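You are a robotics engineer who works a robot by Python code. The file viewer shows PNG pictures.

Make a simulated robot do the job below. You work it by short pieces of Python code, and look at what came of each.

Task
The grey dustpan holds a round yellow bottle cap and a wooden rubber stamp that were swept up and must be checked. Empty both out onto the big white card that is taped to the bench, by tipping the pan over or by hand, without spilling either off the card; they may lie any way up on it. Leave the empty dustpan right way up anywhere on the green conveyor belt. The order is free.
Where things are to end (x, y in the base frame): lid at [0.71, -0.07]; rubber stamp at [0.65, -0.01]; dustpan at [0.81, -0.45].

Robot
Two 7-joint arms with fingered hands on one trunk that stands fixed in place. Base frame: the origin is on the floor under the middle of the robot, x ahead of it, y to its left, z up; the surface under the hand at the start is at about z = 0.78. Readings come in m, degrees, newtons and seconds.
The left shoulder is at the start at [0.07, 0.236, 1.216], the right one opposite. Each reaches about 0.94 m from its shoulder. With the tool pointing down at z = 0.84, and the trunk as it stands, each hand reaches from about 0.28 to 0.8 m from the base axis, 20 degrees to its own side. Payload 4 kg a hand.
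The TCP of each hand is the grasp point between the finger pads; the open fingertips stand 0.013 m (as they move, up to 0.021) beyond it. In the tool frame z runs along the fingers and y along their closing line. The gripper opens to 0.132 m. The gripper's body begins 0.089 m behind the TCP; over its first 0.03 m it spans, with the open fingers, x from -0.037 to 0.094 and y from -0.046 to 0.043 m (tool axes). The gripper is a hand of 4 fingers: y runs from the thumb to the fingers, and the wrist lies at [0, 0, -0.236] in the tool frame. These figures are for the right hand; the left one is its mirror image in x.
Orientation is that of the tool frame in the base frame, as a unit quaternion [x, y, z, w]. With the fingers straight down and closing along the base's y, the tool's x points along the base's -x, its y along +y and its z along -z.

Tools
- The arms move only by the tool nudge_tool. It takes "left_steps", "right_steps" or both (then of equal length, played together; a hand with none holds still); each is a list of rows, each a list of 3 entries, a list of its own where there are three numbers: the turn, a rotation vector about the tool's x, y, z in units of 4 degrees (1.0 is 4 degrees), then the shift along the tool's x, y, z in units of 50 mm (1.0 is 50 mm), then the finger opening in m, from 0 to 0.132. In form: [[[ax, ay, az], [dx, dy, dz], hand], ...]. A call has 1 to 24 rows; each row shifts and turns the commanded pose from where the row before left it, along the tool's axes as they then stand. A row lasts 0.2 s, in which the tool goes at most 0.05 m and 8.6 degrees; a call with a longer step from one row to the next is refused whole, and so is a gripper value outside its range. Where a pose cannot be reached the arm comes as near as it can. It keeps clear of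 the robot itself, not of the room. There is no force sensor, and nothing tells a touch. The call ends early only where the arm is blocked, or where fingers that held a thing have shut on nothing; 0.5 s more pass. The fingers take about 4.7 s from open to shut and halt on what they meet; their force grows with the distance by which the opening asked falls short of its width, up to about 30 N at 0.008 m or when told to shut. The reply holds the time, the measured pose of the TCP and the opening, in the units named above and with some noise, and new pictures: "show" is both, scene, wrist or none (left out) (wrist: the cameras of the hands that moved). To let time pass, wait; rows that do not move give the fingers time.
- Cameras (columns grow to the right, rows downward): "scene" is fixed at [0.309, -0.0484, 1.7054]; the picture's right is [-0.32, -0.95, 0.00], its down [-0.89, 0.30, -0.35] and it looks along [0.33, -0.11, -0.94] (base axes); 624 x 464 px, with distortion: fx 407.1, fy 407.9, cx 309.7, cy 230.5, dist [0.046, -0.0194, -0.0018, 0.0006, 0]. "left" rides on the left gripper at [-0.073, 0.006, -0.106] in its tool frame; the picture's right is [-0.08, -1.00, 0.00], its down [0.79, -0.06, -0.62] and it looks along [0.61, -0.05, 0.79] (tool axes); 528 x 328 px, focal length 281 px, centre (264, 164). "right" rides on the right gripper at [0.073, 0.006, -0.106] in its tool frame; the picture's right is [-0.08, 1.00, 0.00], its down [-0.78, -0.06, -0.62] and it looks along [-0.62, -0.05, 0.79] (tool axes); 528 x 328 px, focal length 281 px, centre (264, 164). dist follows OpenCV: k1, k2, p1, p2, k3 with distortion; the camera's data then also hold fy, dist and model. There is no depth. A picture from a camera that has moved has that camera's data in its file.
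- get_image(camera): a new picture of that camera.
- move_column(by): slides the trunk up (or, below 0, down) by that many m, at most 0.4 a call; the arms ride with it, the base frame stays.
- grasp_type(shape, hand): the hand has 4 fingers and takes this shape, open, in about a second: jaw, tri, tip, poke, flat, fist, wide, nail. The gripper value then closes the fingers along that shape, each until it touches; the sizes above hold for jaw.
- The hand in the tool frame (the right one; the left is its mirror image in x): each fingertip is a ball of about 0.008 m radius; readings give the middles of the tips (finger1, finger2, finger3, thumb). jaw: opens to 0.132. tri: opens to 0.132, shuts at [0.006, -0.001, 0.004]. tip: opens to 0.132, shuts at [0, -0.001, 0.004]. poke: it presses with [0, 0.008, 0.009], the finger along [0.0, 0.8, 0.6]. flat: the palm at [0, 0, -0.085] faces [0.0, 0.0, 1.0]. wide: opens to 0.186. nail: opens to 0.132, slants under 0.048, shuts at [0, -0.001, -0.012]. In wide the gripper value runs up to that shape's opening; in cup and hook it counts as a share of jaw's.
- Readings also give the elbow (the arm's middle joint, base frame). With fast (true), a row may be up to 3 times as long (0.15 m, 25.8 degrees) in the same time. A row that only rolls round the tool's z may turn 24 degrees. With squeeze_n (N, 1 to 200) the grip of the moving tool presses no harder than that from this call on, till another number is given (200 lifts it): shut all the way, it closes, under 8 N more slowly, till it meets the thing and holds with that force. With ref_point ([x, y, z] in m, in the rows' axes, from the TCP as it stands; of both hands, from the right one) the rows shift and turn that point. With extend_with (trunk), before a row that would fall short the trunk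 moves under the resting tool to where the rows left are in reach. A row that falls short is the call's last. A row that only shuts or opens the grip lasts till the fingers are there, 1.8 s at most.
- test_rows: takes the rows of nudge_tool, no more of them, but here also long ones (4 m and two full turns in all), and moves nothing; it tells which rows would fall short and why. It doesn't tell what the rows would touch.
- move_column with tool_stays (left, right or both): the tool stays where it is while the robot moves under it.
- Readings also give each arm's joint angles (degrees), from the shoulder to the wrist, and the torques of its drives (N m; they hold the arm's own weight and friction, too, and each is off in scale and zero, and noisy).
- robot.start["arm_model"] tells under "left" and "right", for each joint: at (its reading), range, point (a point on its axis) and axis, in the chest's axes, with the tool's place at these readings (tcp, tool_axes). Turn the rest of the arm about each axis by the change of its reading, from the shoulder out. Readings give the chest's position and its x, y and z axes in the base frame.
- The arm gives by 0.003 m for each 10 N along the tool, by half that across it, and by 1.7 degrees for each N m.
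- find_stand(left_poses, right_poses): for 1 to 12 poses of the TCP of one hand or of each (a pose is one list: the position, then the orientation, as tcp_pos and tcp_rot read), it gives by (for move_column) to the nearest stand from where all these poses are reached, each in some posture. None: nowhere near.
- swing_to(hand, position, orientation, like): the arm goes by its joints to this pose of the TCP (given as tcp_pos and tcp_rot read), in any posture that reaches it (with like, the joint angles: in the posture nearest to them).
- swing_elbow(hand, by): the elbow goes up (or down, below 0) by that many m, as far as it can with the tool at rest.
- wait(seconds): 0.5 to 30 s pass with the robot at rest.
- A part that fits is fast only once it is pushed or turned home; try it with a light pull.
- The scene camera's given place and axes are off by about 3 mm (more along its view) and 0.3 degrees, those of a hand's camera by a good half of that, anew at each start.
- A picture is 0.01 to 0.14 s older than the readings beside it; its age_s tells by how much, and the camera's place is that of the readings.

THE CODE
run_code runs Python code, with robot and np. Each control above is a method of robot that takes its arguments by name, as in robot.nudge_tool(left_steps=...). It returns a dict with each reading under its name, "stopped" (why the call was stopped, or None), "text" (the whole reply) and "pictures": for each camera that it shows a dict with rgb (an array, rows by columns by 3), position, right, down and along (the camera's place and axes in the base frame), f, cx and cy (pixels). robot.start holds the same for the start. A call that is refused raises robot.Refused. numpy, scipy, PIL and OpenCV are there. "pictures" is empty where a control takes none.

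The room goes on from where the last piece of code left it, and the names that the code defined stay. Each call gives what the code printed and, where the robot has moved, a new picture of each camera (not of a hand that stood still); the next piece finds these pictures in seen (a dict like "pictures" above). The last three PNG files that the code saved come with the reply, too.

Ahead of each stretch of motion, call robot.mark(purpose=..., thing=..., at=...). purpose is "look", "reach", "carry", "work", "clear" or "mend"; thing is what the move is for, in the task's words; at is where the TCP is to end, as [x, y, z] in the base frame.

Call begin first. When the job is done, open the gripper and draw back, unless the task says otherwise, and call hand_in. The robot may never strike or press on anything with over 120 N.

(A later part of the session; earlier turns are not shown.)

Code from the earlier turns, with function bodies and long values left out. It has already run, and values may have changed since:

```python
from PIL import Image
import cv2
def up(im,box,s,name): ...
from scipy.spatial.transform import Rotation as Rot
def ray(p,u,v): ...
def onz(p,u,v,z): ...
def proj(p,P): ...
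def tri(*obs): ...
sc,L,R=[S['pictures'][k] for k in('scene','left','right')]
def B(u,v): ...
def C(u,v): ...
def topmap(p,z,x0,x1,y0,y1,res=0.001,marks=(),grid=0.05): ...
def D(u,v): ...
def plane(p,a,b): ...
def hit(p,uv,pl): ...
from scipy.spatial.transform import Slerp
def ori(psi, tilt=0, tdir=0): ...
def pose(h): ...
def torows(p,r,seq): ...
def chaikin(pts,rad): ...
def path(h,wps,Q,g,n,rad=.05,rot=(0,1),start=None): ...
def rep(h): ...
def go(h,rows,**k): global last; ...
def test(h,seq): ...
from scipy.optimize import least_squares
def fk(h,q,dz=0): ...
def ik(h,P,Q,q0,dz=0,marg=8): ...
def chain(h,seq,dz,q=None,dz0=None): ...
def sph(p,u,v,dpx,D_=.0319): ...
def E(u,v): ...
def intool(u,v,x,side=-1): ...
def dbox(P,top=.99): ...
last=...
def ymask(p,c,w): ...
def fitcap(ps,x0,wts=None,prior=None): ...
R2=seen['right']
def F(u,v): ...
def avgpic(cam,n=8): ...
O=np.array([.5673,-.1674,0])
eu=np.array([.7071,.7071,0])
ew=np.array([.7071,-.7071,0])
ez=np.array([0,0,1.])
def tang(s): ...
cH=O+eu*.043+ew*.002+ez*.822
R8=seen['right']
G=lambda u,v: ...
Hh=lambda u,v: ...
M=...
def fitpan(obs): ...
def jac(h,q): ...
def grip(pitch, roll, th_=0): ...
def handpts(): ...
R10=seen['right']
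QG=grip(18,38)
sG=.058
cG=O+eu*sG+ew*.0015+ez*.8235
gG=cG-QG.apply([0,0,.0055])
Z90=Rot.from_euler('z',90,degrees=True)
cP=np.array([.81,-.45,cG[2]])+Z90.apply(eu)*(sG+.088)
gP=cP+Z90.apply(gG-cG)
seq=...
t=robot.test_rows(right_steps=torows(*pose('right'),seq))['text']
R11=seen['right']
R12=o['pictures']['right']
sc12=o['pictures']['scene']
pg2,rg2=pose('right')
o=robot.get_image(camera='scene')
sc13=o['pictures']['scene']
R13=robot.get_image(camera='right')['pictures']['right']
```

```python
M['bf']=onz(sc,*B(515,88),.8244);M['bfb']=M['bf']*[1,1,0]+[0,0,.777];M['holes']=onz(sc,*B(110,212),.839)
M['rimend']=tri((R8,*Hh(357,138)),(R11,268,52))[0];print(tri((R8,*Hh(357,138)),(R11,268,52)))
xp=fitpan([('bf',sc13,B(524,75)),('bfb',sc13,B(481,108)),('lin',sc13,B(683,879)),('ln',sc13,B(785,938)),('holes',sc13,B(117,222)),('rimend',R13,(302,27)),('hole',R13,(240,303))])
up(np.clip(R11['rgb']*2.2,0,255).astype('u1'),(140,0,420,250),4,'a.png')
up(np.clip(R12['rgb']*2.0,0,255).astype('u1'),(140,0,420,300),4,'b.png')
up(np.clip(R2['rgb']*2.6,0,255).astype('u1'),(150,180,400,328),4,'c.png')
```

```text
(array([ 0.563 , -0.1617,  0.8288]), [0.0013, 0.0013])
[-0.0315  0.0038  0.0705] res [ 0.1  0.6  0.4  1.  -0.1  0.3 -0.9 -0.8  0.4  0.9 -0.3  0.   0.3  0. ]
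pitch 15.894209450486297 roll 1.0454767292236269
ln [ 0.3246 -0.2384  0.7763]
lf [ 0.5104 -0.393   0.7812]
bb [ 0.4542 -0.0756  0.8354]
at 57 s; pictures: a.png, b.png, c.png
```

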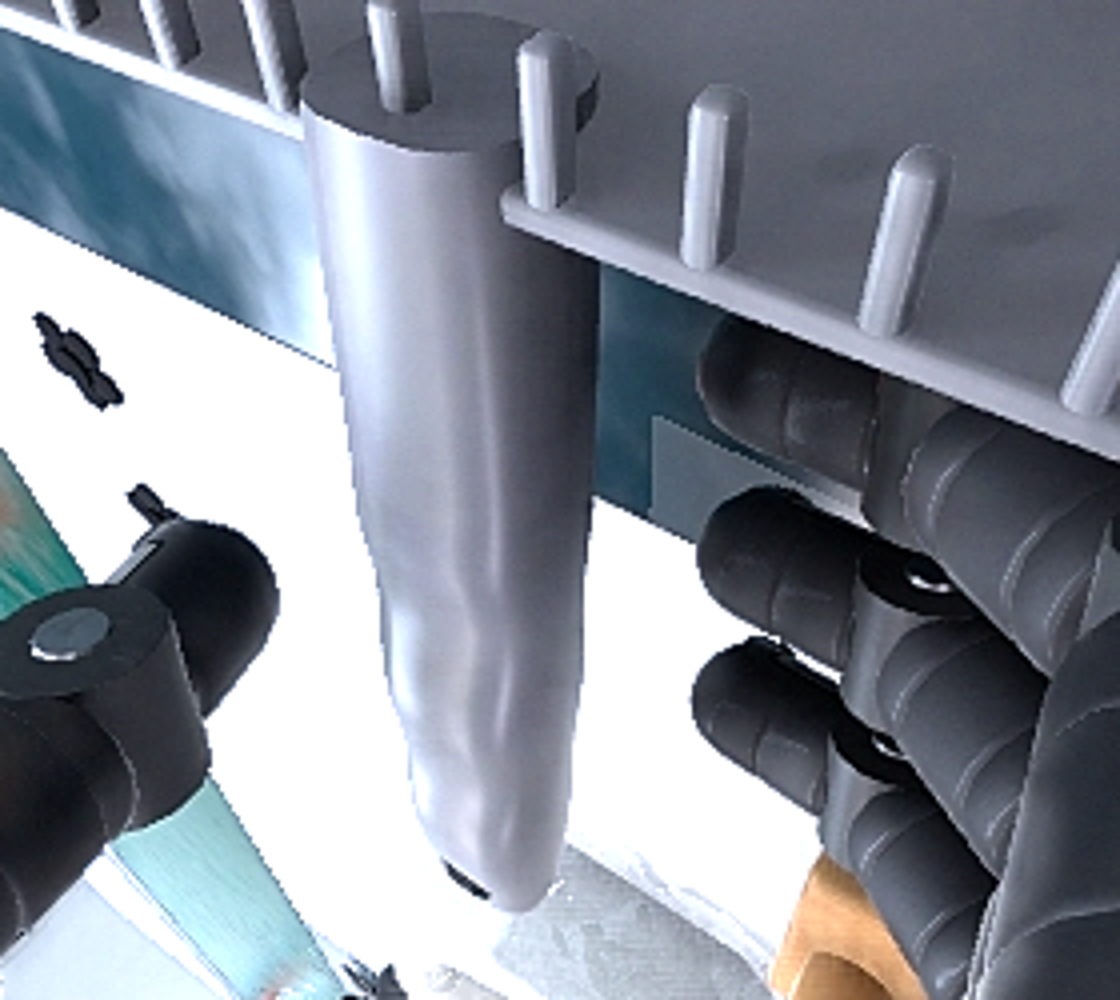

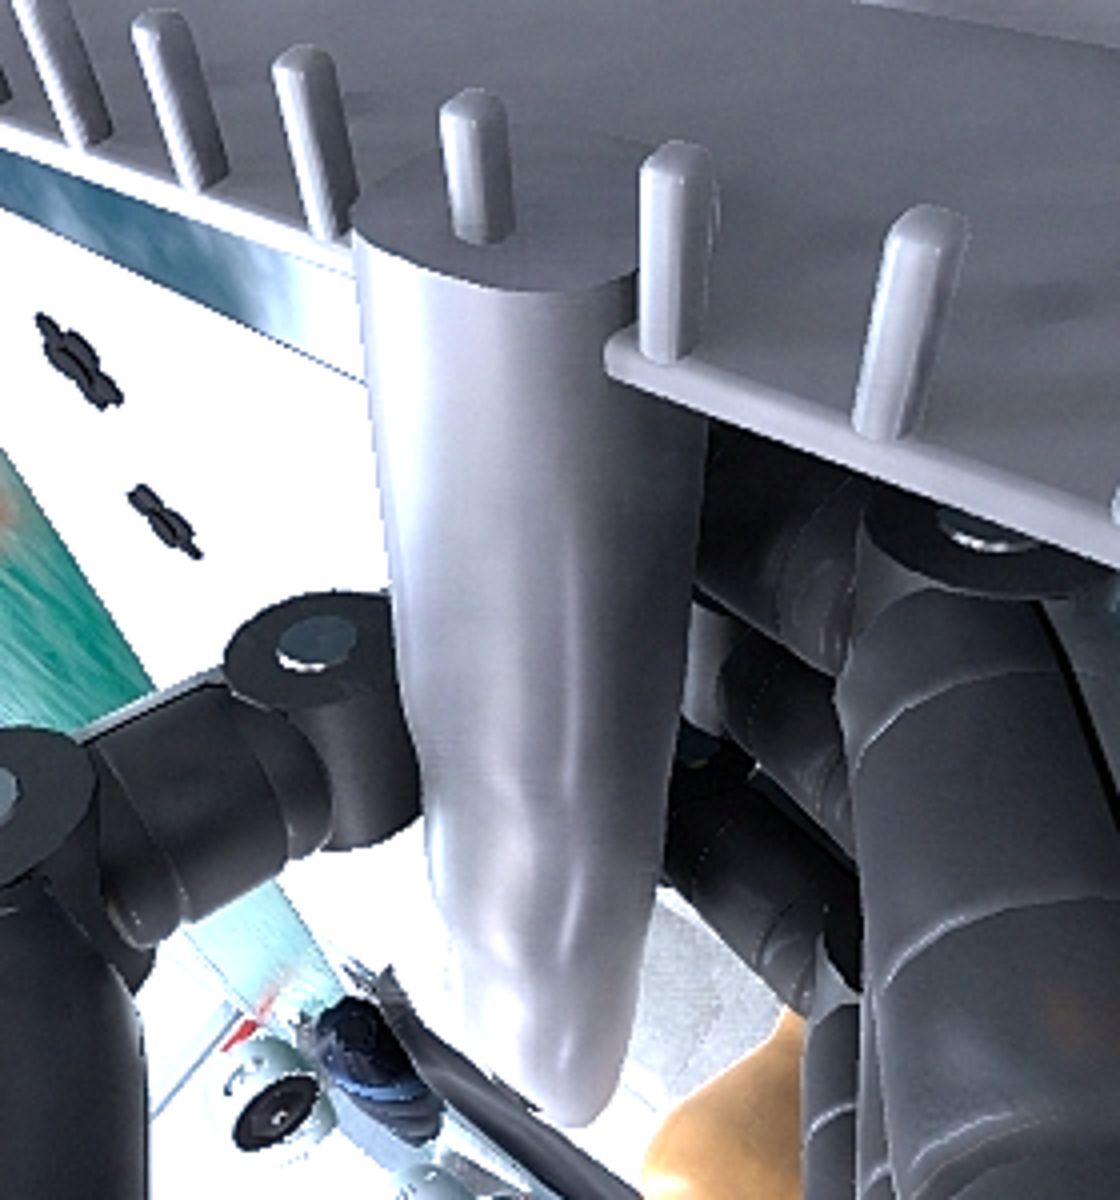

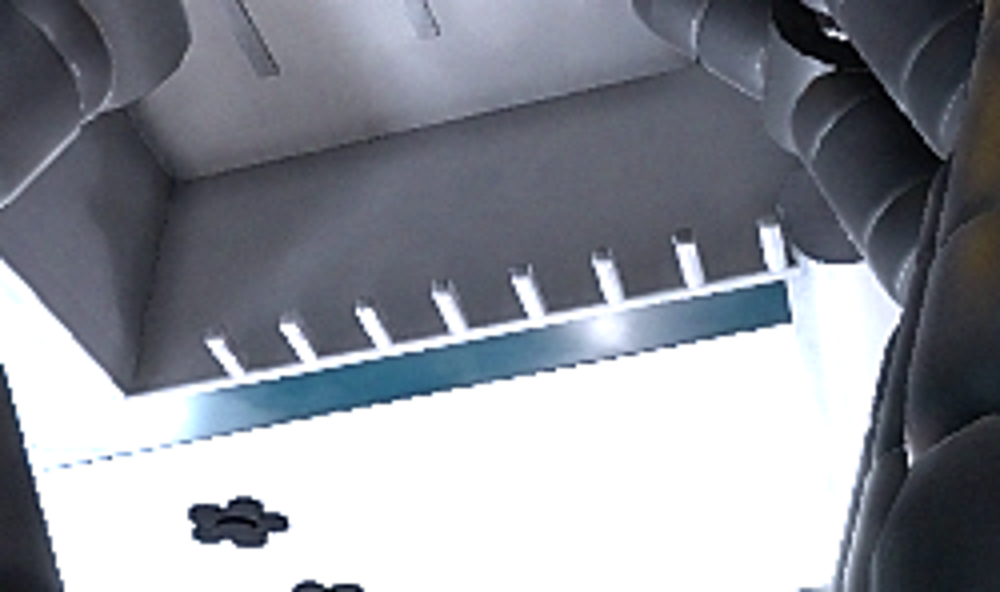

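```python
I4=lambda u,v:(140+(u+.5)/4-.5,(v+.5)/4-.5)
uwz=lambda P:np.array([(P-O)@eu,(P-O)@ew,P[2]]).round(4)
pl10=plane(R10,(253.5,45),(276,265))
for uv in((450,85),(468,370),(478,520),(484,680),(493,800)): print('axis',uwz(hit(R11,I4(*uv),pl10)))
for uv in((300,92),(340,130),(420,152),(520,145),(597,85),(560,30),(470,12),(350,48)): print('face',uwz(hit(R11,I4(*uv),(O-eu*.003,eu))))
print('tooth',[uwz(tri((R11,*I4(*a)),(R10,*b))[0]) for a,b in(((548,40),(284,13)),((722,95),(317,8)),((925,155),(351,5)),((705,262),(318,37)))])
for n,(q,uv) in dict(l=(R11,I4(362,520)),r=(R11,I4(595,520))).items():
    o,d=ray(q,*uv);n_=np.cross(d,eu+.085*ez);n_/=np.linalg.norm(n_);print(n,(cG-o)@n_)
```

```text
axis [-0.0018  0.0017  0.8235]
axis [0.024  0.0012 0.8258]
axis [0.0434 0.001  0.8275]
axis [7.050e-02 5.000e-04 8.307e-01]
axis [9.960e-02 1.000e-04 8.331e-01]
face [-0.003   0.0095  0.8313]
face [-0.003   0.0036  0.8335]
face [-0.003  -0.003   0.8327]
face [-0.003  -0.0086  0.8285]
face [-0.003  -0.009   0.8198]
face [-0.003  -0.0024  0.815 ]
face [-0.003   0.0052  0.8162]
face [-0.003   0.0102  0.8248]
tooth [array([-0.0097, -0.0105,  0.8273]), array([-0.01  , -0.0231,  0.8274]), array([-0.01  , -0.0355,  0.8272]), array([-0.    , -0.0235,  0.829 ])]
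l -0.015586240483787907
r 0.01011690064539169
at 57 s; pictures: none, as the robot has not moved
```

```python
p,r=pose('right');Rr=Rot.from_rotvec(xp[3:])
for s in(.04,.06,.08,.1):
    a=cH+xp[:3]+Rr.apply(O+eu*s+ew*.001+ez*(.8235+.097*s)-cH);print(s,a.round(4),r.inv().apply(a-p).round(4))
def intoolR(u,v,x):
    o=np.array([.073,.006,-.106]);d=(u-264)/281.4*np.array([-.08,1,0])+(v-164)/281.4*np.array([-.785,-.06,-.617])+np.array([-.615,-.048,.787]);return (o+d*(x-o[0])/d[0]).round(3)
print(intoolR(319,90,.034),intoolR(388,130,.035))
for psi,off in((135,-.037),(-45,-.052)):
  for th_ in(70,90):
    Z=Rot.from_euler('z',th_,degrees=True);Q=ori(psi,12,225);g=O+ew*off+ez*.803;gp=np.array([.81,-.45,.803])+Z.apply(eu*.088+ew*off)
    print(psi,th_);chain('right',[(g.round(3).tolist()[:2]+[.88],ori(45)),(g.round(3).tolist(),Q),((gp+[0,0,.06]).round(3).tolist(),Z*Q),(gp.round(3).tolist(),Z*Q),(gp.round(3).tolist(),Z*ori(psi,30,225))],0)
```

```text
0.04 [ 0.564  -0.1372  0.8968] [ 0.0235  0.0008 -0.0437]
0.06 [ 0.5759 -0.1229  0.9041] [ 0.0036 -0.0024 -0.0443]
0.08 [ 0.5879 -0.1085  0.9115] [-0.0162 -0.0056 -0.0449]
0.1 [ 0.5998 -0.0941  0.9188] [-0.036  -0.0089 -0.0455]
[ 0.034  0.021 -0.019] [ 0.035  0.033 -0.047]
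135 70
  [0.541, -0.141, 0.88] [ 104.   27. -114.   96.  -71.   10.   24.] err 0.0 elbow [ 0.39 -0.37  1.28]
  [0.541, -0.141, 0.803] [ 103.    8. -135.   81.  -60.   24.  -65.] err 0.0 elbow [ 0.41 -0.26  1.27]
  [0.739, -0.386, 0.863] [  97.   15. -147.   36.  -57.   34. -172.] err 4.6 elbow [ 0.41 -0.3   1.23]
  [0.739, -0.386, 0.803] [  88.   12. -147.   28.  -53.   34. -172.] err 5.1 elbow [ 0.41 -0.29  1.18]
  [0.739, -0.386, 0.803] [  90.   11. -141.   39.  -60.    8. -167.] err 0.0 elbow [ 0.42 -0.28  1.19]
135 90
  [0.541, -0.141, 0.88] [ 104.   27. -114.   96.  -71.   10.   24.] err 0.0 elbow [ 0.39 -0.37  1.28]
  [0.541, -0.141, 0.803] [ 103.    8. -135.   81.  -60.   24.  -65.] err 0.0 elbow [ 0.41 -0.26  1.27]
  [0.722, -0.414, 0.863] [ 107.   27. -147.   64.  -47.   16. -172.] err 37.8 elbow [ 0.38 -0.37  1.28]
  [0.722, -0.414, 0.803] [  99.   25. -147.   58.  -43.   16. -172.] err 35.7 elbow [ 0.39 -0.37  1.24]
  [0.722, -0.414, 0.803] [ 100.   24. -147.   67.  -45.   -4. -172.] err 12.2 elbow [ 0.4  -0.36  1.25]
-45 70
  [0.531, -0.131, 0.88] [ 103.   26. -114.   98.  -71.    9.   26.] err 0.0 elbow [ 0.39 -0.36  1.28]
  [0.531, -0.131, 0.803] [  93.   14. -117.   79.  -77.   12.  109.] err 0.0 elbow [ 0.42 -0.29  1.22]
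  [0.726, -0.392, 0.863] [  96.   16. -141.   35.  -62.   30.    2.] err 0.0 elbow [ 0.41 -0.31  1.23]
  [0.726, -0.392, 0.803] [  86.   12. -140.   22.  -61.   32.   -1.] err 0.0 elbow [ 0.41 -0.29  1.17]
  [0.726, -0.392, 0.803] [  91.   15. -137.   45.  -61.    3.   13.] err 0.0 elbow [ 0.41 -0.31  1.2 ]
-45 90
  [0.531, -0.131, 0.88] [ 103.   26. -114.   98.  -71.    9.   26.] err 0.0 elbow [ 0.39 -0.36  1.28]
  [0.531, -0.131, 0.803] [  93.   14. -117.   79.  -77.   12.  109.] err 0.0 elbow [ 0.42 -0.29  1.22]
  [0.711, -0.425, 0.863] [ 102.   27. -140.   51.  -55.   24.  -14.] err 0.0 elbow [ 0.39 -0.37  1.26]
  [0.711, -0.425, 0.803] [  94.   26. -139.   46.  -51.   22.  -14.] err 0.0 elbow [ 0.39 -0.37  1.22]
  [0.711, -0.425, 0.803] [  98.   30. -139.   67.  -48.   -7.   -3.] err 0.0 elbow [ 0.38 -0.39  1.24]
at 57 s; pictures: none, as the robot has not moved
```

```python
p,r=pose('right');ht=np.array([0,-.003,-.0444]);h0=p+r.apply(ht)
Q1=ori(47,6,47);h1=np.array([.603,-.114,.848]);sl=Slerp([0,1],Rot.concatenate([r,Q1]))
n=10;t=(np.arange(n)+.5)/n;v=np.minimum(1,np.minimum(t,1-t)/.28);u=np.cumsum(v)/v.sum()
seq=[(h0+(h1-h0)*x-sl(min(x,1)).apply(ht),sl(min(x,1)),0.) for x in u];print(seq[-1][0])
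rows=torows(p,r,seq)+[[[0,0,0],[0,0,0],.048]]
t=robot.test_rows(right_steps=rows)['text'];print(t)
robot.mark(purpose='mend',thing='dustpan',at=seq[-1][0].round(3).tolist())
if t.startswith('every'): go('right',rows)
```

```text
[ 0.60397114 -0.10855975  0.80384323]
every row is in reach
right fingertips at the last pose, as now bent (base frame): [[0.597, -0.133, 0.802], [0.596, -0.1, 0.799], [0.628, -0.1, 0.809], [0.601, -0.106, 0.807]]
t 57.3 stopped stopped in row 2 (right hand): the held thing left the tool; the commanded pose is now the measured one pos [ 0.6063 -0.1265  0.8657] rot [-27.2 -30.4  49. ] w 0.0
 tips [[0.0226, -0.0143, -0.0018], [0.0002, 0.0124, 0.0082], [-0.0238, -0.013, -0.002], [0.0001, 0.0051, -0.0007]] 
 q [102.8, 16.1, -123.6, 107.2, -69.2, -34.9, 40.6] tau [13.35, -0.09, 7.43, -1.08, -0.88, -0.47, -0.25] elbow [0.4044, -0.3055, 1.272]
at 58 s; pictures: scene, right
```

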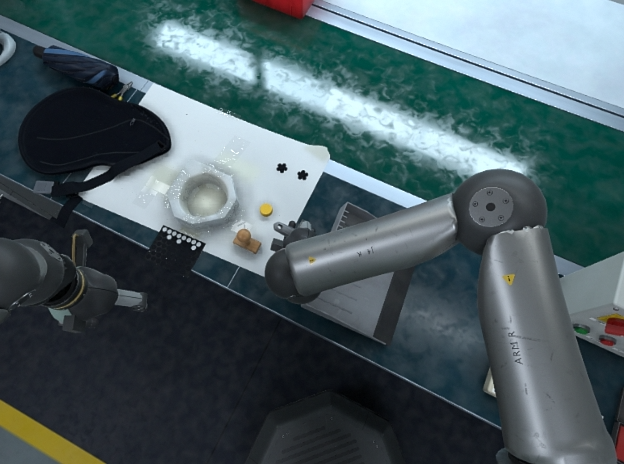

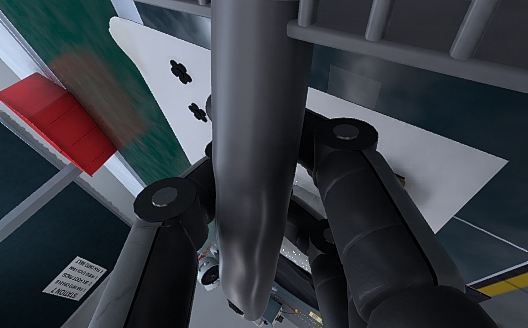

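```python
p,r=pose('right');ht=np.array([0,-.004,-.0444]);h0=p+r.apply(ht);sl=Slerp([0,1],Rot.concatenate([r,Q1]))
h1=np.array([.603,-.114,.849])
seq=[(h0+(h1-h0)*x-sl(min(x,1)).apply(ht),sl(min(x,1)),0.) for x in u]
go('right',torows(p,r,seq)+[[[0,0,0],[0,0,0],.048]])
```

```text
t 63.4 stopped None pos [ 0.6008 -0.1091  0.805 ] rot [ 2.6 -5.4 47. ] w 0.0474
 tips [[0.0225, 0.0323, 0.0055], [-0.0002, 0.032, 0.0056], [-0.023, 0.0318, 0.0048], [0.0004, -0.0344, 0.0037]] 
 q [94.5, 20.8, -116.2, 81.6, -60.3, 6.2, 15.1] tau [14.94, -0.3, 7.71, -1.21, 0.11, -0.05, -0.23] elbow [0.4047, -0.3343, 1.2284]
at 63 s; pictures: scene, right
```

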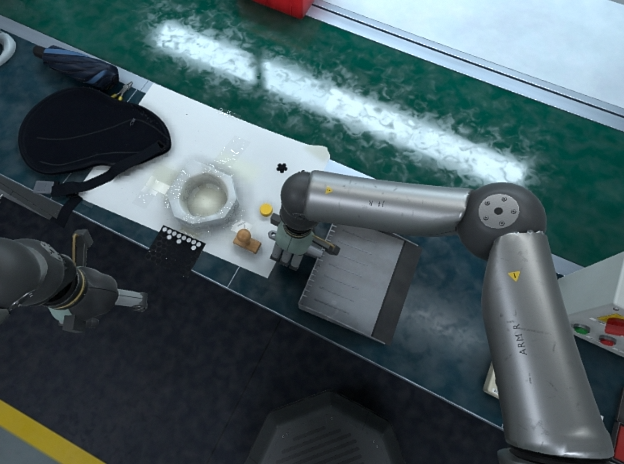

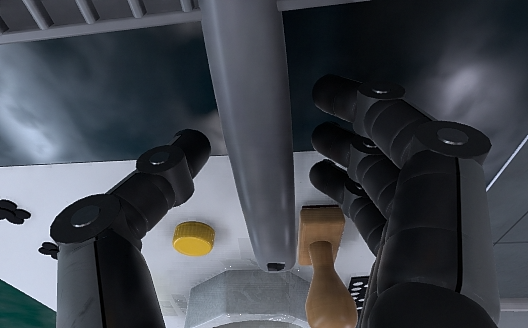

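```python
R14=seen['right'];sc14=seen['scene']
up(np.clip(sc14['rgb']*1.5,0,255).astype('u1'),(260,190,440,360),6,'a.png')
up(np.clip(R14['rgb']*1.8,0,255).astype('u1'),(0,0,528,328),2,'b.png')
print(onz(R14,276,266,.843),[onz(R14,*uv,.829).round(4) for uv in((0,38),(198,15),(280,5))])
```

```text
[ 0.6283707  -0.07716279  0.843     ] [array([ 0.6056, -0.1983,  0.829 ]), array([ 0.5665, -0.1637,  0.829 ]), array([ 0.5513, -0.1503,  0.829 ])]
at 63 s; pictures: a.png, b.png
```

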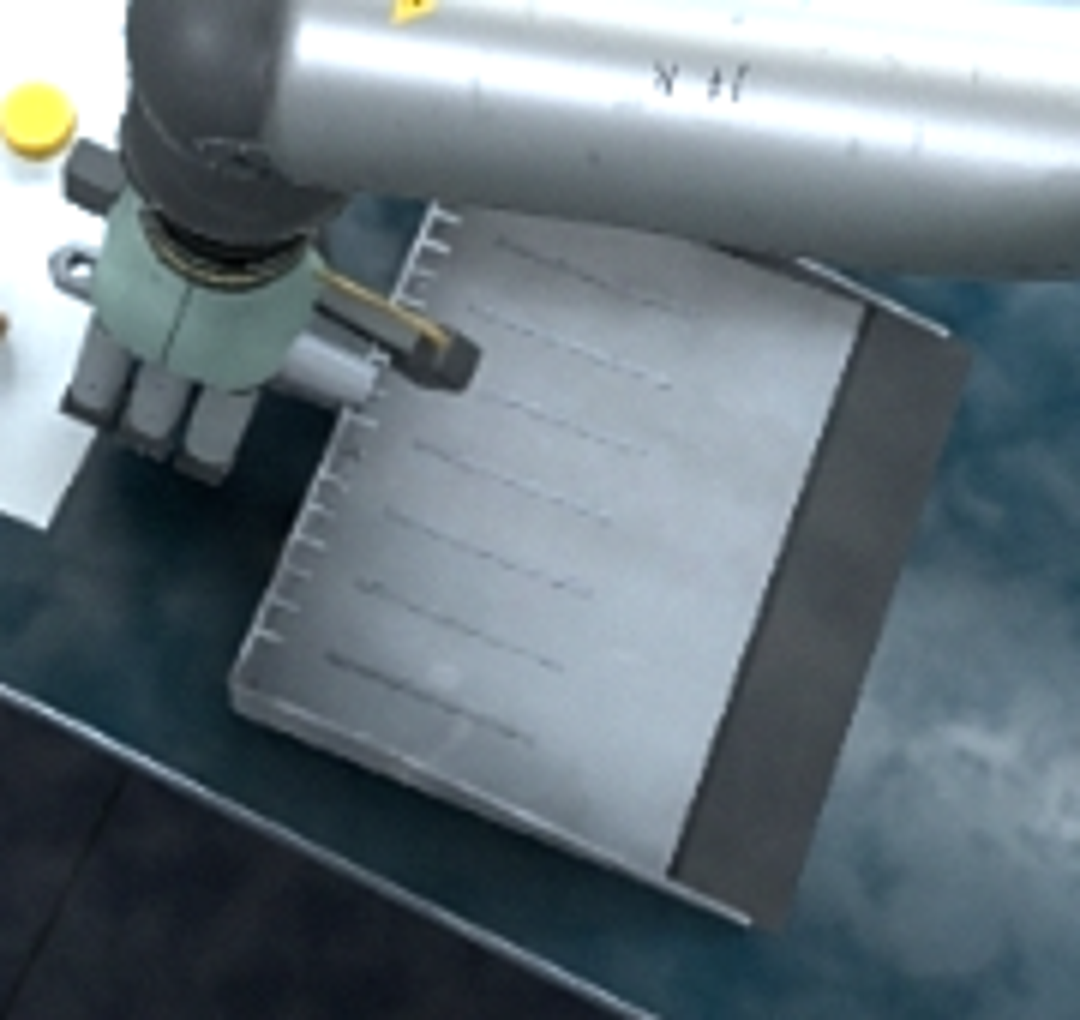

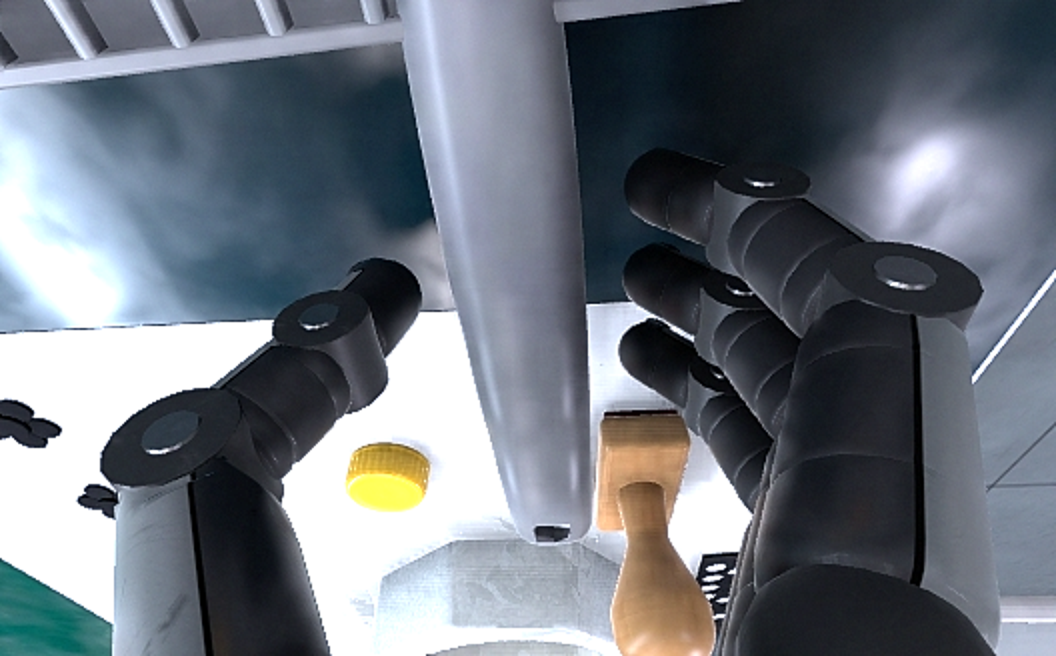

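```python
print([onz(sc14,*B(*uv),z).round(4) for uv,z in(((232,680),.827),((779,937),.777),((971,348),.777),((362,385),.83))])
yaw=48.8;eu2=np.array([np.cos(np.radians(yaw)),np.sin(np.radians(yaw)),0]);ew2=np.array([eu2[1],-eu2[0],0]);O2=np.array([.559,-.157,0])
QW=ori(yaw-90,12,yaw+180)
cW=O2-ew2*.051+ez*.800;gW=cW-QW.apply([0,-.001,.0045])
p,r=pose('right')
rows=path('right',[p+[0,0,.078],gW+[0,0,.08],gW+[0,0,.052]],QW,lambda x:.048 if x<.35 else .04,20,rad=.03,rot=(.24,.97))
t=robot.test_rows(right_steps=rows)['text'];print(t)
robot.mark(purpose='mend',thing='dustpan',at=gW.round(3).tolist())
if t.startswith('every') and max(np.linalg.norm(a[0]) for a in rows)*4<8.6: go('right',rows)
```

```text
[array([ 0.4668, -0.0753,  0.827 ]), array([ 0.3234, -0.2375,  0.777 ]), array([ 0.508 , -0.3962,  0.777 ]), array([ 0.5555, -0.1553,  0.83  ])]
max step mm 11.6 deg 8.5
every row is in reach
right fingertips at the last pose, as now bent (base frame): [[0.526, -0.083, 0.845], [0.543, -0.098, 0.845], [0.56, -0.114, 0.845], [0.501, -0.147, 0.859]]
t 67.7 stopped None pos [ 0.5216 -0.1222  0.8558] rot [-11.4   4.1 -41.1] w 0.0393
 tips [[0.0237, 0.028, 0.0054], [0.0001, 0.0288, 0.0062], [-0.0232, 0.0281, 0.005], [0.0004, -0.0294, 0.0024]] 
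 q [103.7, 13.2, -121.1, 87.8, -73.8, 18.8, 112.5] tau [14.52, 0.5, 6.78, -1.6, -0.62, -0.05, -0.22] elbow [0.4094, -0.2895, 1.2801]
at 68 s; pictures: scene, right
```

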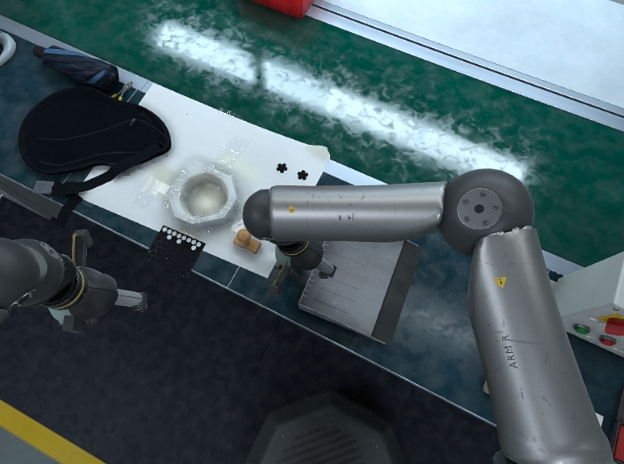

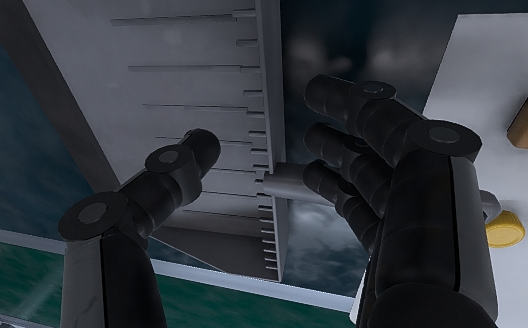

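```python
R15=seen['right']
uw2=lambda P:np.array([(P-O2)@eu2,(P-O2)@ew2,P[2]]).round(4)
wt=[uw2(onz(R15,*uv,.829)) for uv in((258,5),(266,100),(271,160),(279,275))];print(wt)
print('foot',[uw2(onz(R15,*uv,.778)) for uv in((281,5),(284,100),(288,250))])
he=[uw2(onz(R15,*uv,.82)) for uv in((280,163),(305,163))];print('handle',he,uw2(pose('right')[0]))
du=wt[1][0];dw=min(h[1] for h in he)
cW=O2+eu2*du+ew2*(dw-.041)+ez*.800;gW=cW-QW.apply([0,-.001,.0045]);print(uw2(gW))
if abs(du)<.005 and abs(dw+.011)<.006:
    go('right',path('right',[gW],QW,.04,6)+[[[0,0,0],[0,0,0],0.0]],squeeze_n=30)
```

```text
[array([-0.0033, -0.1039,  0.829 ]), array([-0.0031, -0.0607,  0.829 ]), array([-0.003 , -0.0217,  0.829 ]), array([-0.0038,  0.1064,  0.829 ])]
foot [array([-0.0021, -0.0954,  0.778 ]), array([-0.0024, -0.0361,  0.778 ]), array([-0.0039,  0.1422,  0.778 ])]
handle [array([ 7.00e-04, -1.27e-02,  8.20e-01]), array([ 0.0166, -0.014 ,  0.82  ])] [ 0.0015 -0.0511  0.8558]
[-0.0012 -0.055   0.8042]
max step mm 11.8 deg 0.1
t 71.8 stopped None pos [ 0.5191 -0.1224  0.8032] rot [-11.4   4.1 -41.1] w 0.0002
 tips [[0.0231, 0.006, 0.0044], [0.0002, 0.0061, 0.0047], [-0.0225, 0.0057, 0.0044], [0.0002, -0.0088, 0.0024]] 
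 q [98.5, 11.9, -123.6, 85.4, -69.8, 15.1, 112.8] tau [14.39, 0.53, 6.6, -1.9, -1.04, 0.02, -0.24] elbow [0.4148, -0.2825, 1.2503]
at 72 s; pictures: scene, right
```

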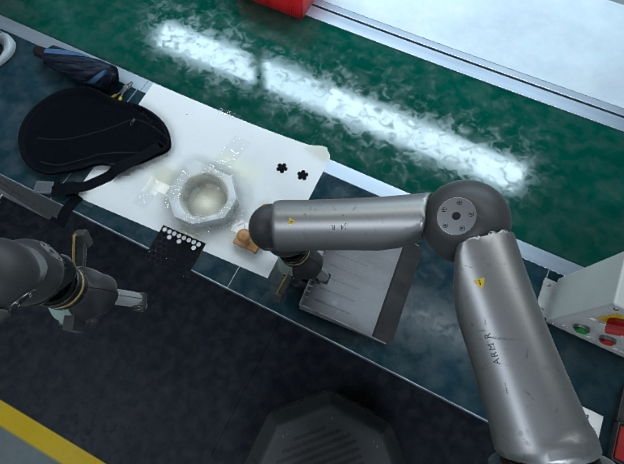

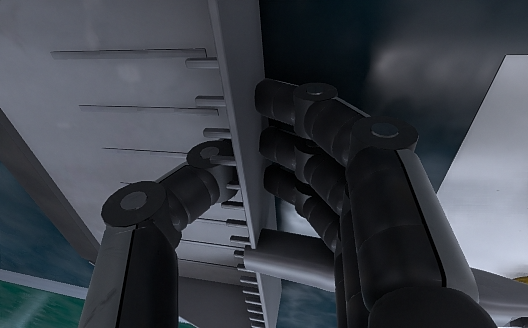

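```python
R16=seen['right'];sc16=seen['scene'];pw,rw=pose('right')
robot.mark(purpose='carry',thing='dustpan',at=[.71,-.425,.805])
go('right',path('right',[pw+[0,0,.05]],ori(yaw-90,16,yaw+180),0.,7))
```

```text
max step mm 9.9 deg 0.8
t 73.5 stopped None pos [ 0.5186 -0.12    0.8544] rot [-15.4   5.9 -40.9] w 0.0002
 tips [[0.023, 0.005, 0.0046], [0.0002, 0.0056, 0.0037], [-0.0225, 0.0057, 0.0044], [0.0004, -0.0105, 0.003]] 
 q [105.3, 7.9, -125.9, 84.1, -73.3, 25.1, 112.1] tau [15.42, 1.17, 6.59, -2.58, -1.61, 0.1, -0.21] elbow [0.4091, -0.2596, 1.2882]
at 73 s; pictures: scene, right
```

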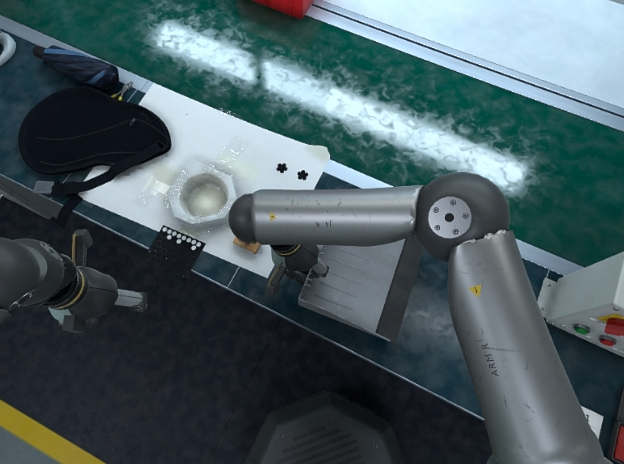

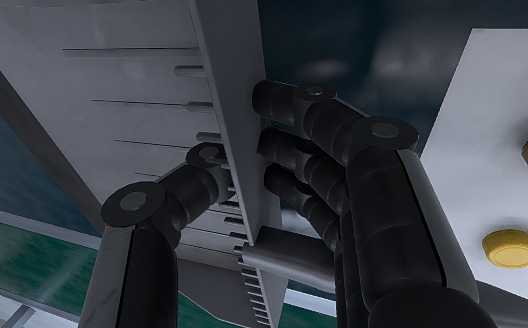

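```python
R17=seen['right'];sc17=seen['scene']
Image.fromarray(np.hstack([cv2.resize(np.clip(q['rgb'][220:350,285:435]*1.7,0,255).astype('u1'),None,fx=5,fy=5,interpolation=cv2.INTER_CUBIC) for q in(sc16,sc17)])).save('a.png')
up(np.clip(R16['rgb']*2.3,0,255).astype('u1'),(0,0,360,328),3,'b.png')
up(np.clip(R17['rgb']*2.3,0,255).astype('u1'),(0,0,360,328),3,'c.png')
```

```text
at 73 s; pictures: a.png, b.png, c.png
```

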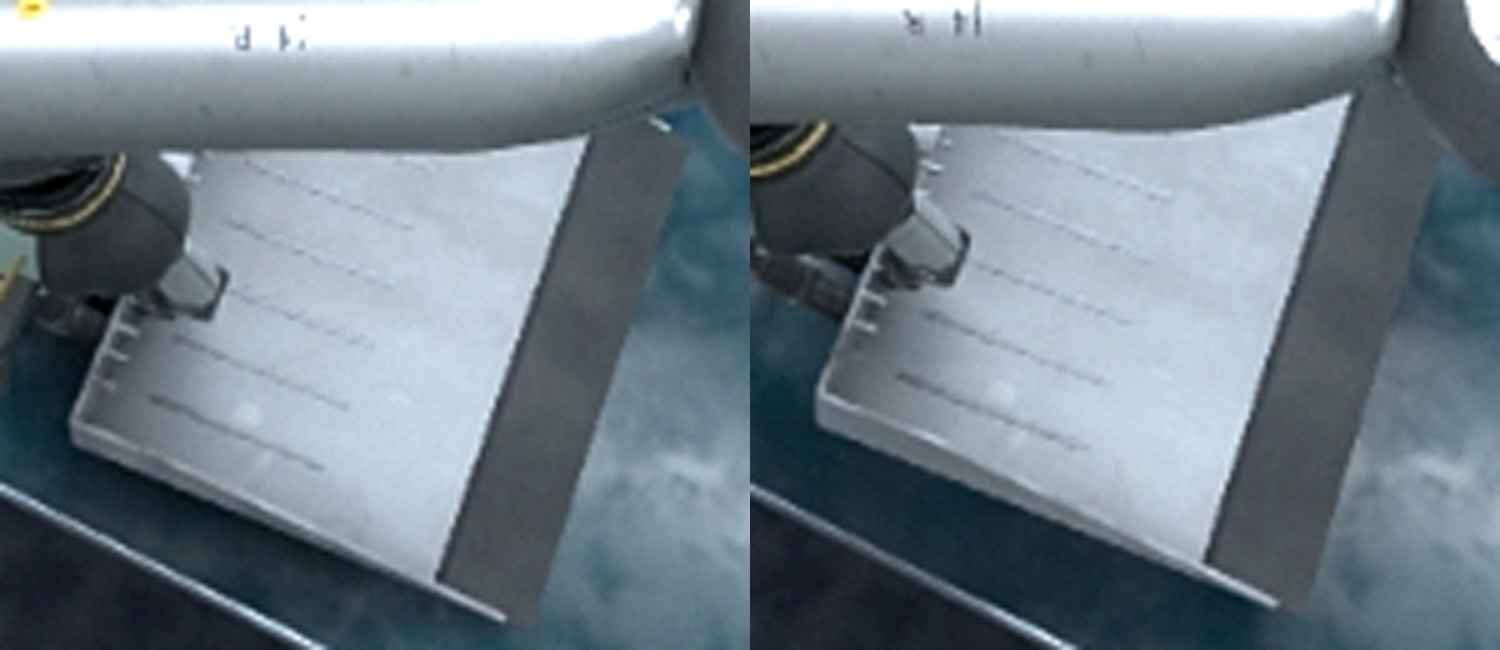

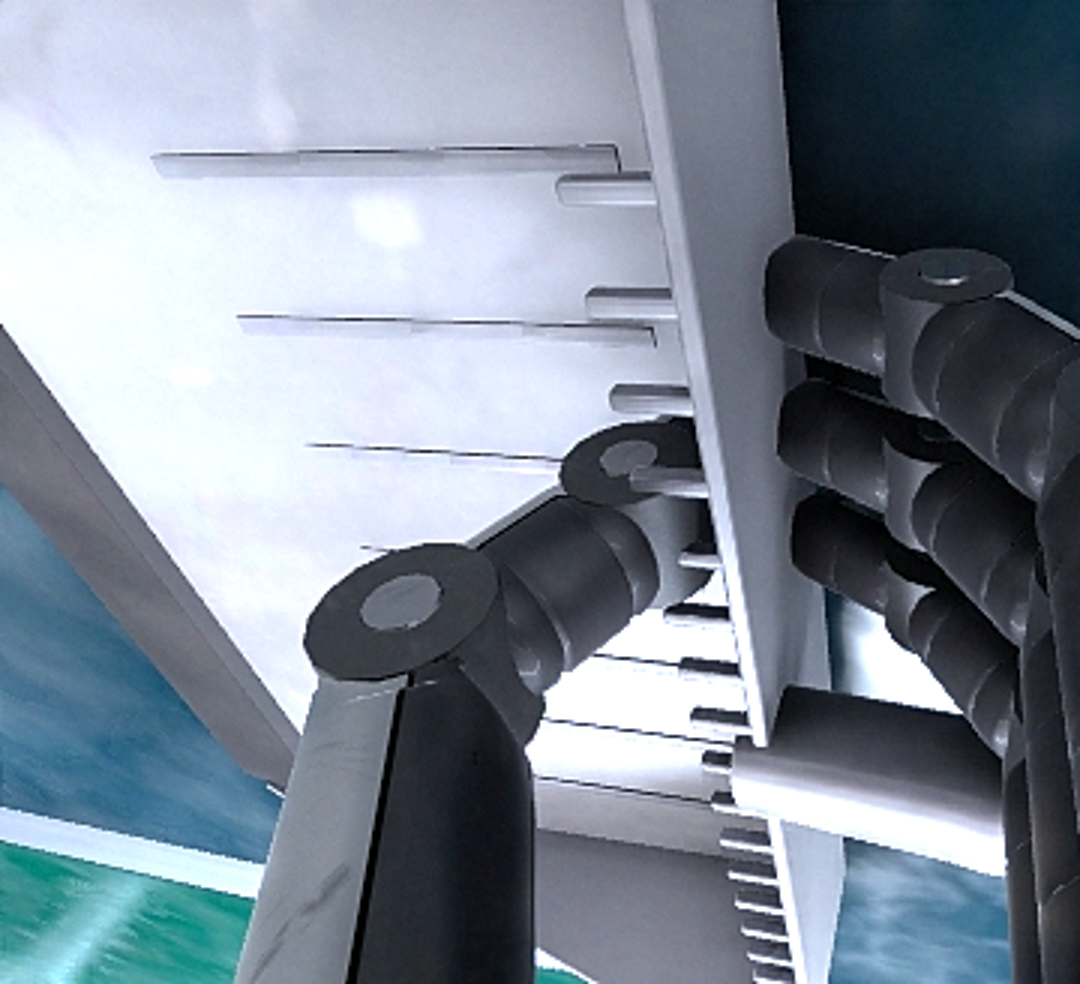

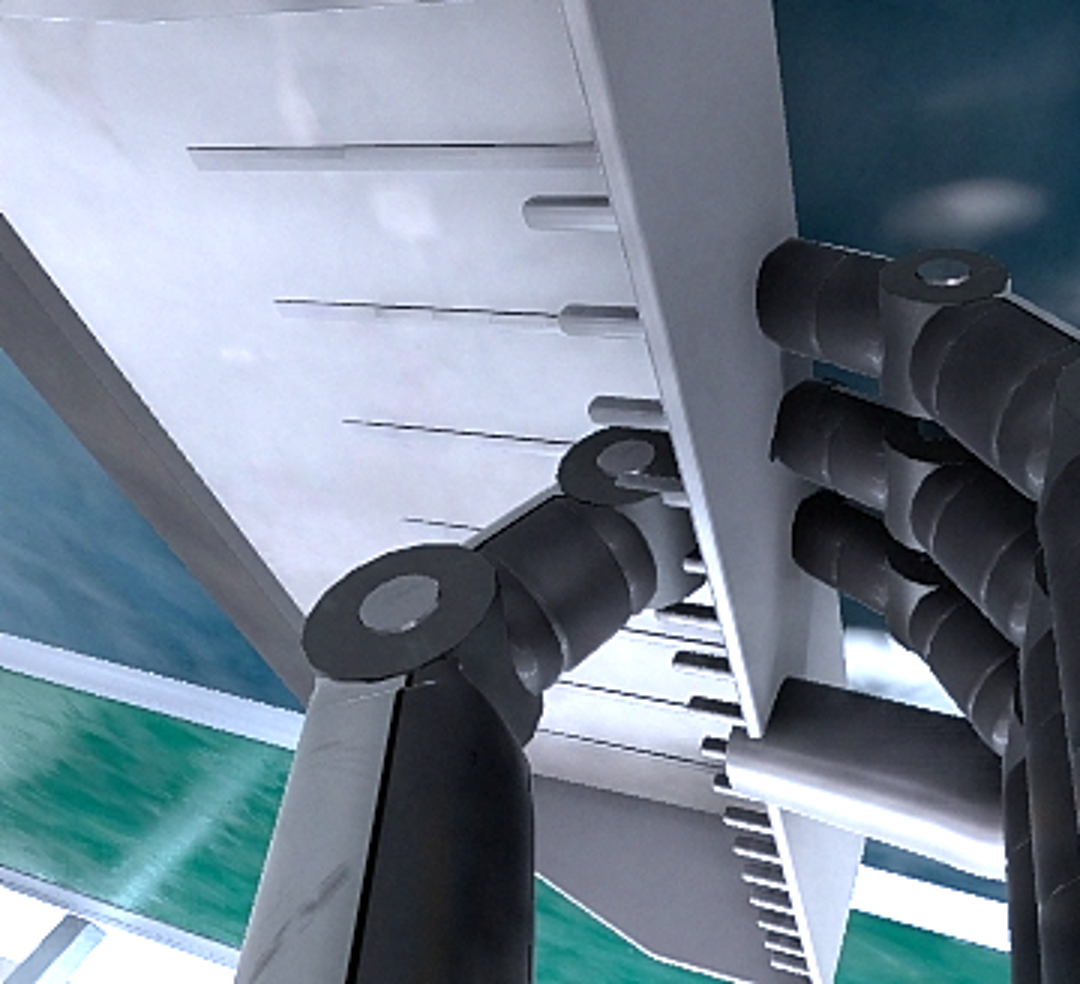

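```python
T3=lambda u,v:((u+.5)/3-.5,(v+.5)/3-.5)
M=dict(bt=onz(sc16,*G(70,420),.827),bb=onz(sc16,*G(72,443),.777),lin=onz(sc16,*G(437,580),.783),ln=onz(sc16,*G(531,630),.777),lf=onz(sc16,*G(690,142),.777),
 r1=onz(R16,*T3(152,155),.782),r2=onz(R16,*T3(237,315),.782),r3=onz(R16,*T3(306,444),.782),t1=onz(R16,*T3(557,190),.827),t2=onz(R16,*T3(587,303),.827),rim=onz(R16,*T3(760,744),.829),hb=onz(R16,*T3(785,687),.819))
M['bfb']=M['bb']+ew2*.243
def fitpan2(obs,c,p0,r0):
    f=lambda x:np.concatenate([proj(q,c+x[:3]+Rot.from_rotvec(x[3:]).apply(M[k]-c))-uv for k,q,uv in obs])
    s=least_squares(f,np.r_[pose('right')[0]-p0,(pose('right')[1]*r0.inv()).as_rotvec()]);Rr=Rot.from_rotvec(s.x[3:])
    print(s.x[:3].round(4),'res',s.fun.round(1));a=Rr.apply(eu2)
    print('pitch',np.degrees(np.arcsin(a[2])),'roll',np.degrees(np.arcsin(Rr.apply(ew2)[2])),'yaw',np.degrees(np.arctan2(a[1],a[0])))
    out={k:c+s.x[:3]+Rr.apply(M[k]-c) for k in('ln','lf','bb','bfb')};print({k:v.round(4) for k,v in out.items()})
    return Rr,out
Rr,cor=fitpan2([('bt',sc17,G(68,393)),('bb',sc17,G(66,423)),('lin',sc17,G(455,563)),('ln',sc17,G(556,614)),('r1',R17,T3(188,148)),('r2',R17,T3(275,300)),('r3',R17,T3(343,421)),('t1',R17,T3(523,213)),('t2',R17,T3(560,320)),('rim',R17,T3(753,735)),('hb',R17,T3(786,677))],cW,pw,rw)
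print({k:M[k].round(4) for k in('ln','lf','bb')})
```

```text
[-0.0007  0.0022  0.0527] res [-0.3  0.4 -0.1  1.   0.3  0.5  0.2  0.7 -0.2  0.2 -0.1 -0.1  0.6  0.1
  0.   0.   0.2  0.   0.7 -0.3 -1.   0.6]
pitch 0.2272684734197104 roll -3.801007795399506 yaw 49.857719219321865
{'ln': array([ 0.3232, -0.2409,  0.8333]), 'lf': array([ 0.5091, -0.395 ,  0.8173]), 'bb': array([ 0.4612, -0.0725,  0.8344]), 'bfb': array([ 0.6466, -0.2288,  0.8183])}
{'ln': array([ 0.3227, -0.2405,  0.777 ]), 'lf': array([ 0.5062, -0.3984,  0.777 ]), 'bb': array([ 0.4638, -0.0747,  0.777 ])}
at 73 s; pictures: none, as the robot has not moved
```

```python
p,r=pose('right');pw1,rw1=p,r
dR=Rot.from_euler('z',135-49.2,degrees=True)*Rr.inv()
back=(cor['bb']+cor['bfb'])/2;lip=(cor['ln']+cor['lf'])/2;ref=back+(lip-back)*.088/np.linalg.norm(lip-back)
gP=np.array([.81,-.45,.777])-dR.apply(ref-p);QP2=dR*r;print(gP,{k:(gP+dR.apply(v-p)).round(3) for k,v in cor.items()})
rows=path('right',[(p+gP)/2*[1,1,0]+[0,0,.868],gP+[0,0,.058],gP+[0,0,.022]],QP2,0.,22,rad=.04,rot=(0,.93))
t=robot.test_rows(right_steps=rows)['text'];print(t)
robot.mark(purpose='carry',thing='dustpan',at=gP.round(3).tolist())
if t.startswith('every'): go('right',rows)
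```

```text
[ 0.71237849 -0.42158813  0.80188365] {'ln': array([ 0.816, -0.626,  0.777]), 'lf': array([ 0.987, -0.455,  0.777]), 'bb': array([ 0.661, -0.473,  0.777]), 'bfb': array([ 0.834, -0.303,  0.777])}
max step mm 24.4 deg 5.8
every row is in reach
right fingertips at the last pose, as now bent (base frame): [[0.692, -0.435, 0.817], [0.709, -0.42, 0.818], [0.725, -0.403, 0.819], [0.718, -0.43, 0.823]]
t 78.9 stopped None pos [ 0.7118 -0.4235  0.8239] rot [-14.   -9.7  42.5] w 0.0002
 tips [[0.023, 0.0057, 0.0051], [0.0002, 0.0056, 0.0037], [-0.0229, 0.0055, 0.0051], [0.0004, -0.0105, 0.003]] 
 q [94.8, 35.2, -123.0, 57.4, -57.1, 4.5, -15.8] tau [16.63, -1.76, 6.39, -2.82, 0.44, -0.39, -0.25] elbow [0.368, -0.4144, 1.2277]
at 79 s; pictures: scene, right
```

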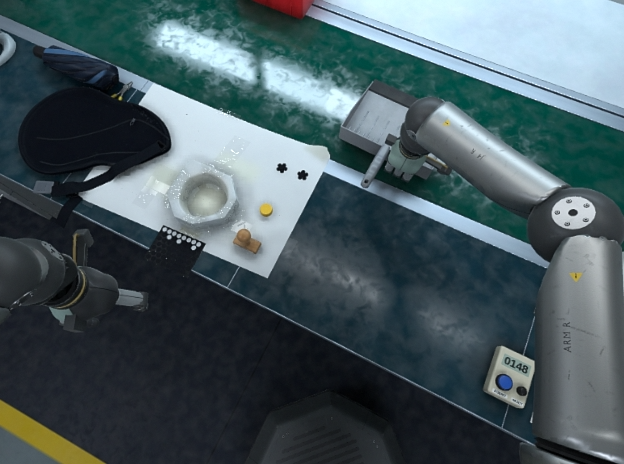

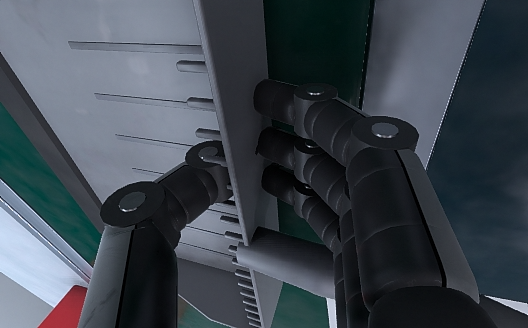

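```python
R18=seen['right'];sc18=seen['scene']
Rr2,cor2=fitpan2([('r1',R18,(68,41.5)),('r2',R18,(94.5,93.5)),('r3',R18,(116,135)),('t1',R18,(176,66.5)),('t2',R18,(187,103)),('rim',R18,(247,245)),('hb',R18,(258,226)),('bfb',sc18,(339.5,137.5))],cW,pw,rw)
up(np.clip(sc18['rgb']*1.4,0,255).astype('u1'),(310,50,490,220),6,'a.png')
print([onz(R18,*uv,.777).round(3) for uv in((374,5),(363,75),(485,5),(428,160))])
```

```text
[ 0.1971 -0.3042  0.0218] res [-0.1  0.5 -0.  -0.1 -0.  -0.2  0.1 -0.   0.3 -0.2 -0.  -0.2 -0.8  0.7
  0.4  1.7]
pitch 1.945956274762799 roll 1.1759697531701552 yaw 132.97554933350037
{'ln': array([ 0.8096, -0.63  ,  0.7901]), 'lf': array([ 0.9854, -0.4637,  0.7951]), 'bb': array([ 0.6591, -0.4729,  0.7974]), 'bfb': array([ 0.8369, -0.3074,  0.8024])}
[array([ 0.652, -0.426,  0.777]), array([ 0.675, -0.404,  0.777]), array([ 0.624, -0.394,  0.777]), array([ 0.683, -0.338,  0.777])]
at 79 s; pictures: a.png
```

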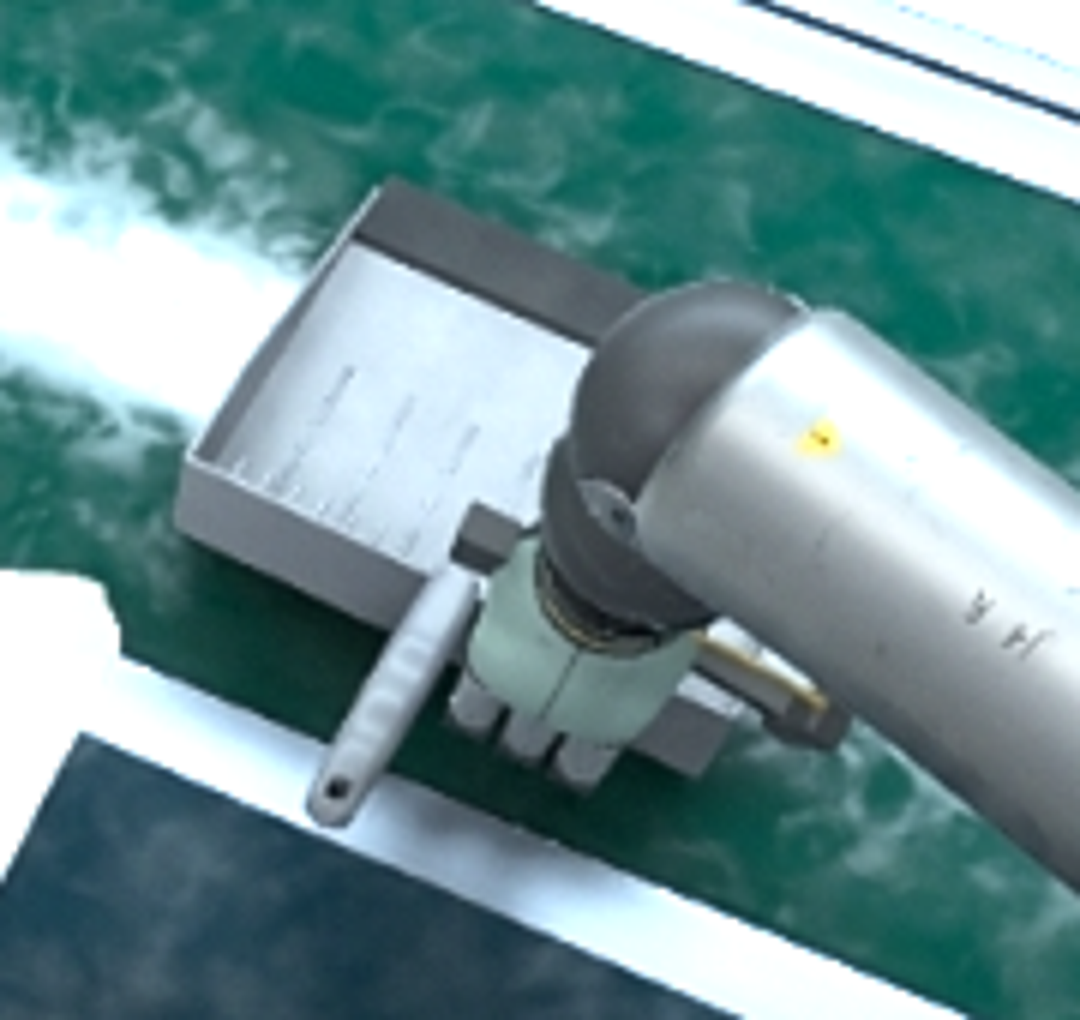

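```python
p,r=pose('right')
go('right',path('right',[p+[0,0,-.021]],r,0.,5))
robot.mark(purpose='clear',thing='dustpan',at=[.52,-.40,1.0])
go('right',[[[0,0,0],[0,0,0],.037]])
```

```text
max step mm 5.7 deg 0.0
t 80.2 stopped None pos [ 0.7127 -0.4224  0.8039] rot [-14.1  -9.8  42.5] w 0.0002
 tips [[0.0237, 0.0056, 0.0039], [0.0004, 0.0049, 0.0047], [-0.0229, 0.0055, 0.0051], [0.0004, -0.0105, 0.003]] 
 q [92.2, 34.3, -123.0, 55.5, -55.3, 4.1, -15.9] tau [15.9, -0.81, 5.8, -2.9, 0.23, -0.35, -0.22] elbow [0.3706, -0.4093, 1.2114]
t 81.8 stopped None pos [ 0.7131 -0.4225  0.8036] rot [-14.2  -9.5  42.3] w 0.0362
 tips [[0.0231, 0.0267, 0.0049], [0.0001, 0.0257, 0.0053], [-0.0227, 0.0257, 0.0044], [0.0005, -0.0288, 0.0043]] 
 q [92.1, 34.1, -123.0, 55.1, -55.3, 4.3, -16.0] tau [15.72, -0.99, 5.7, -2.66, 0.15, -0.21, -0.23] elbow [0.3724, -0.4078, 1.209]
at 82 s; pictures: scene, right
```

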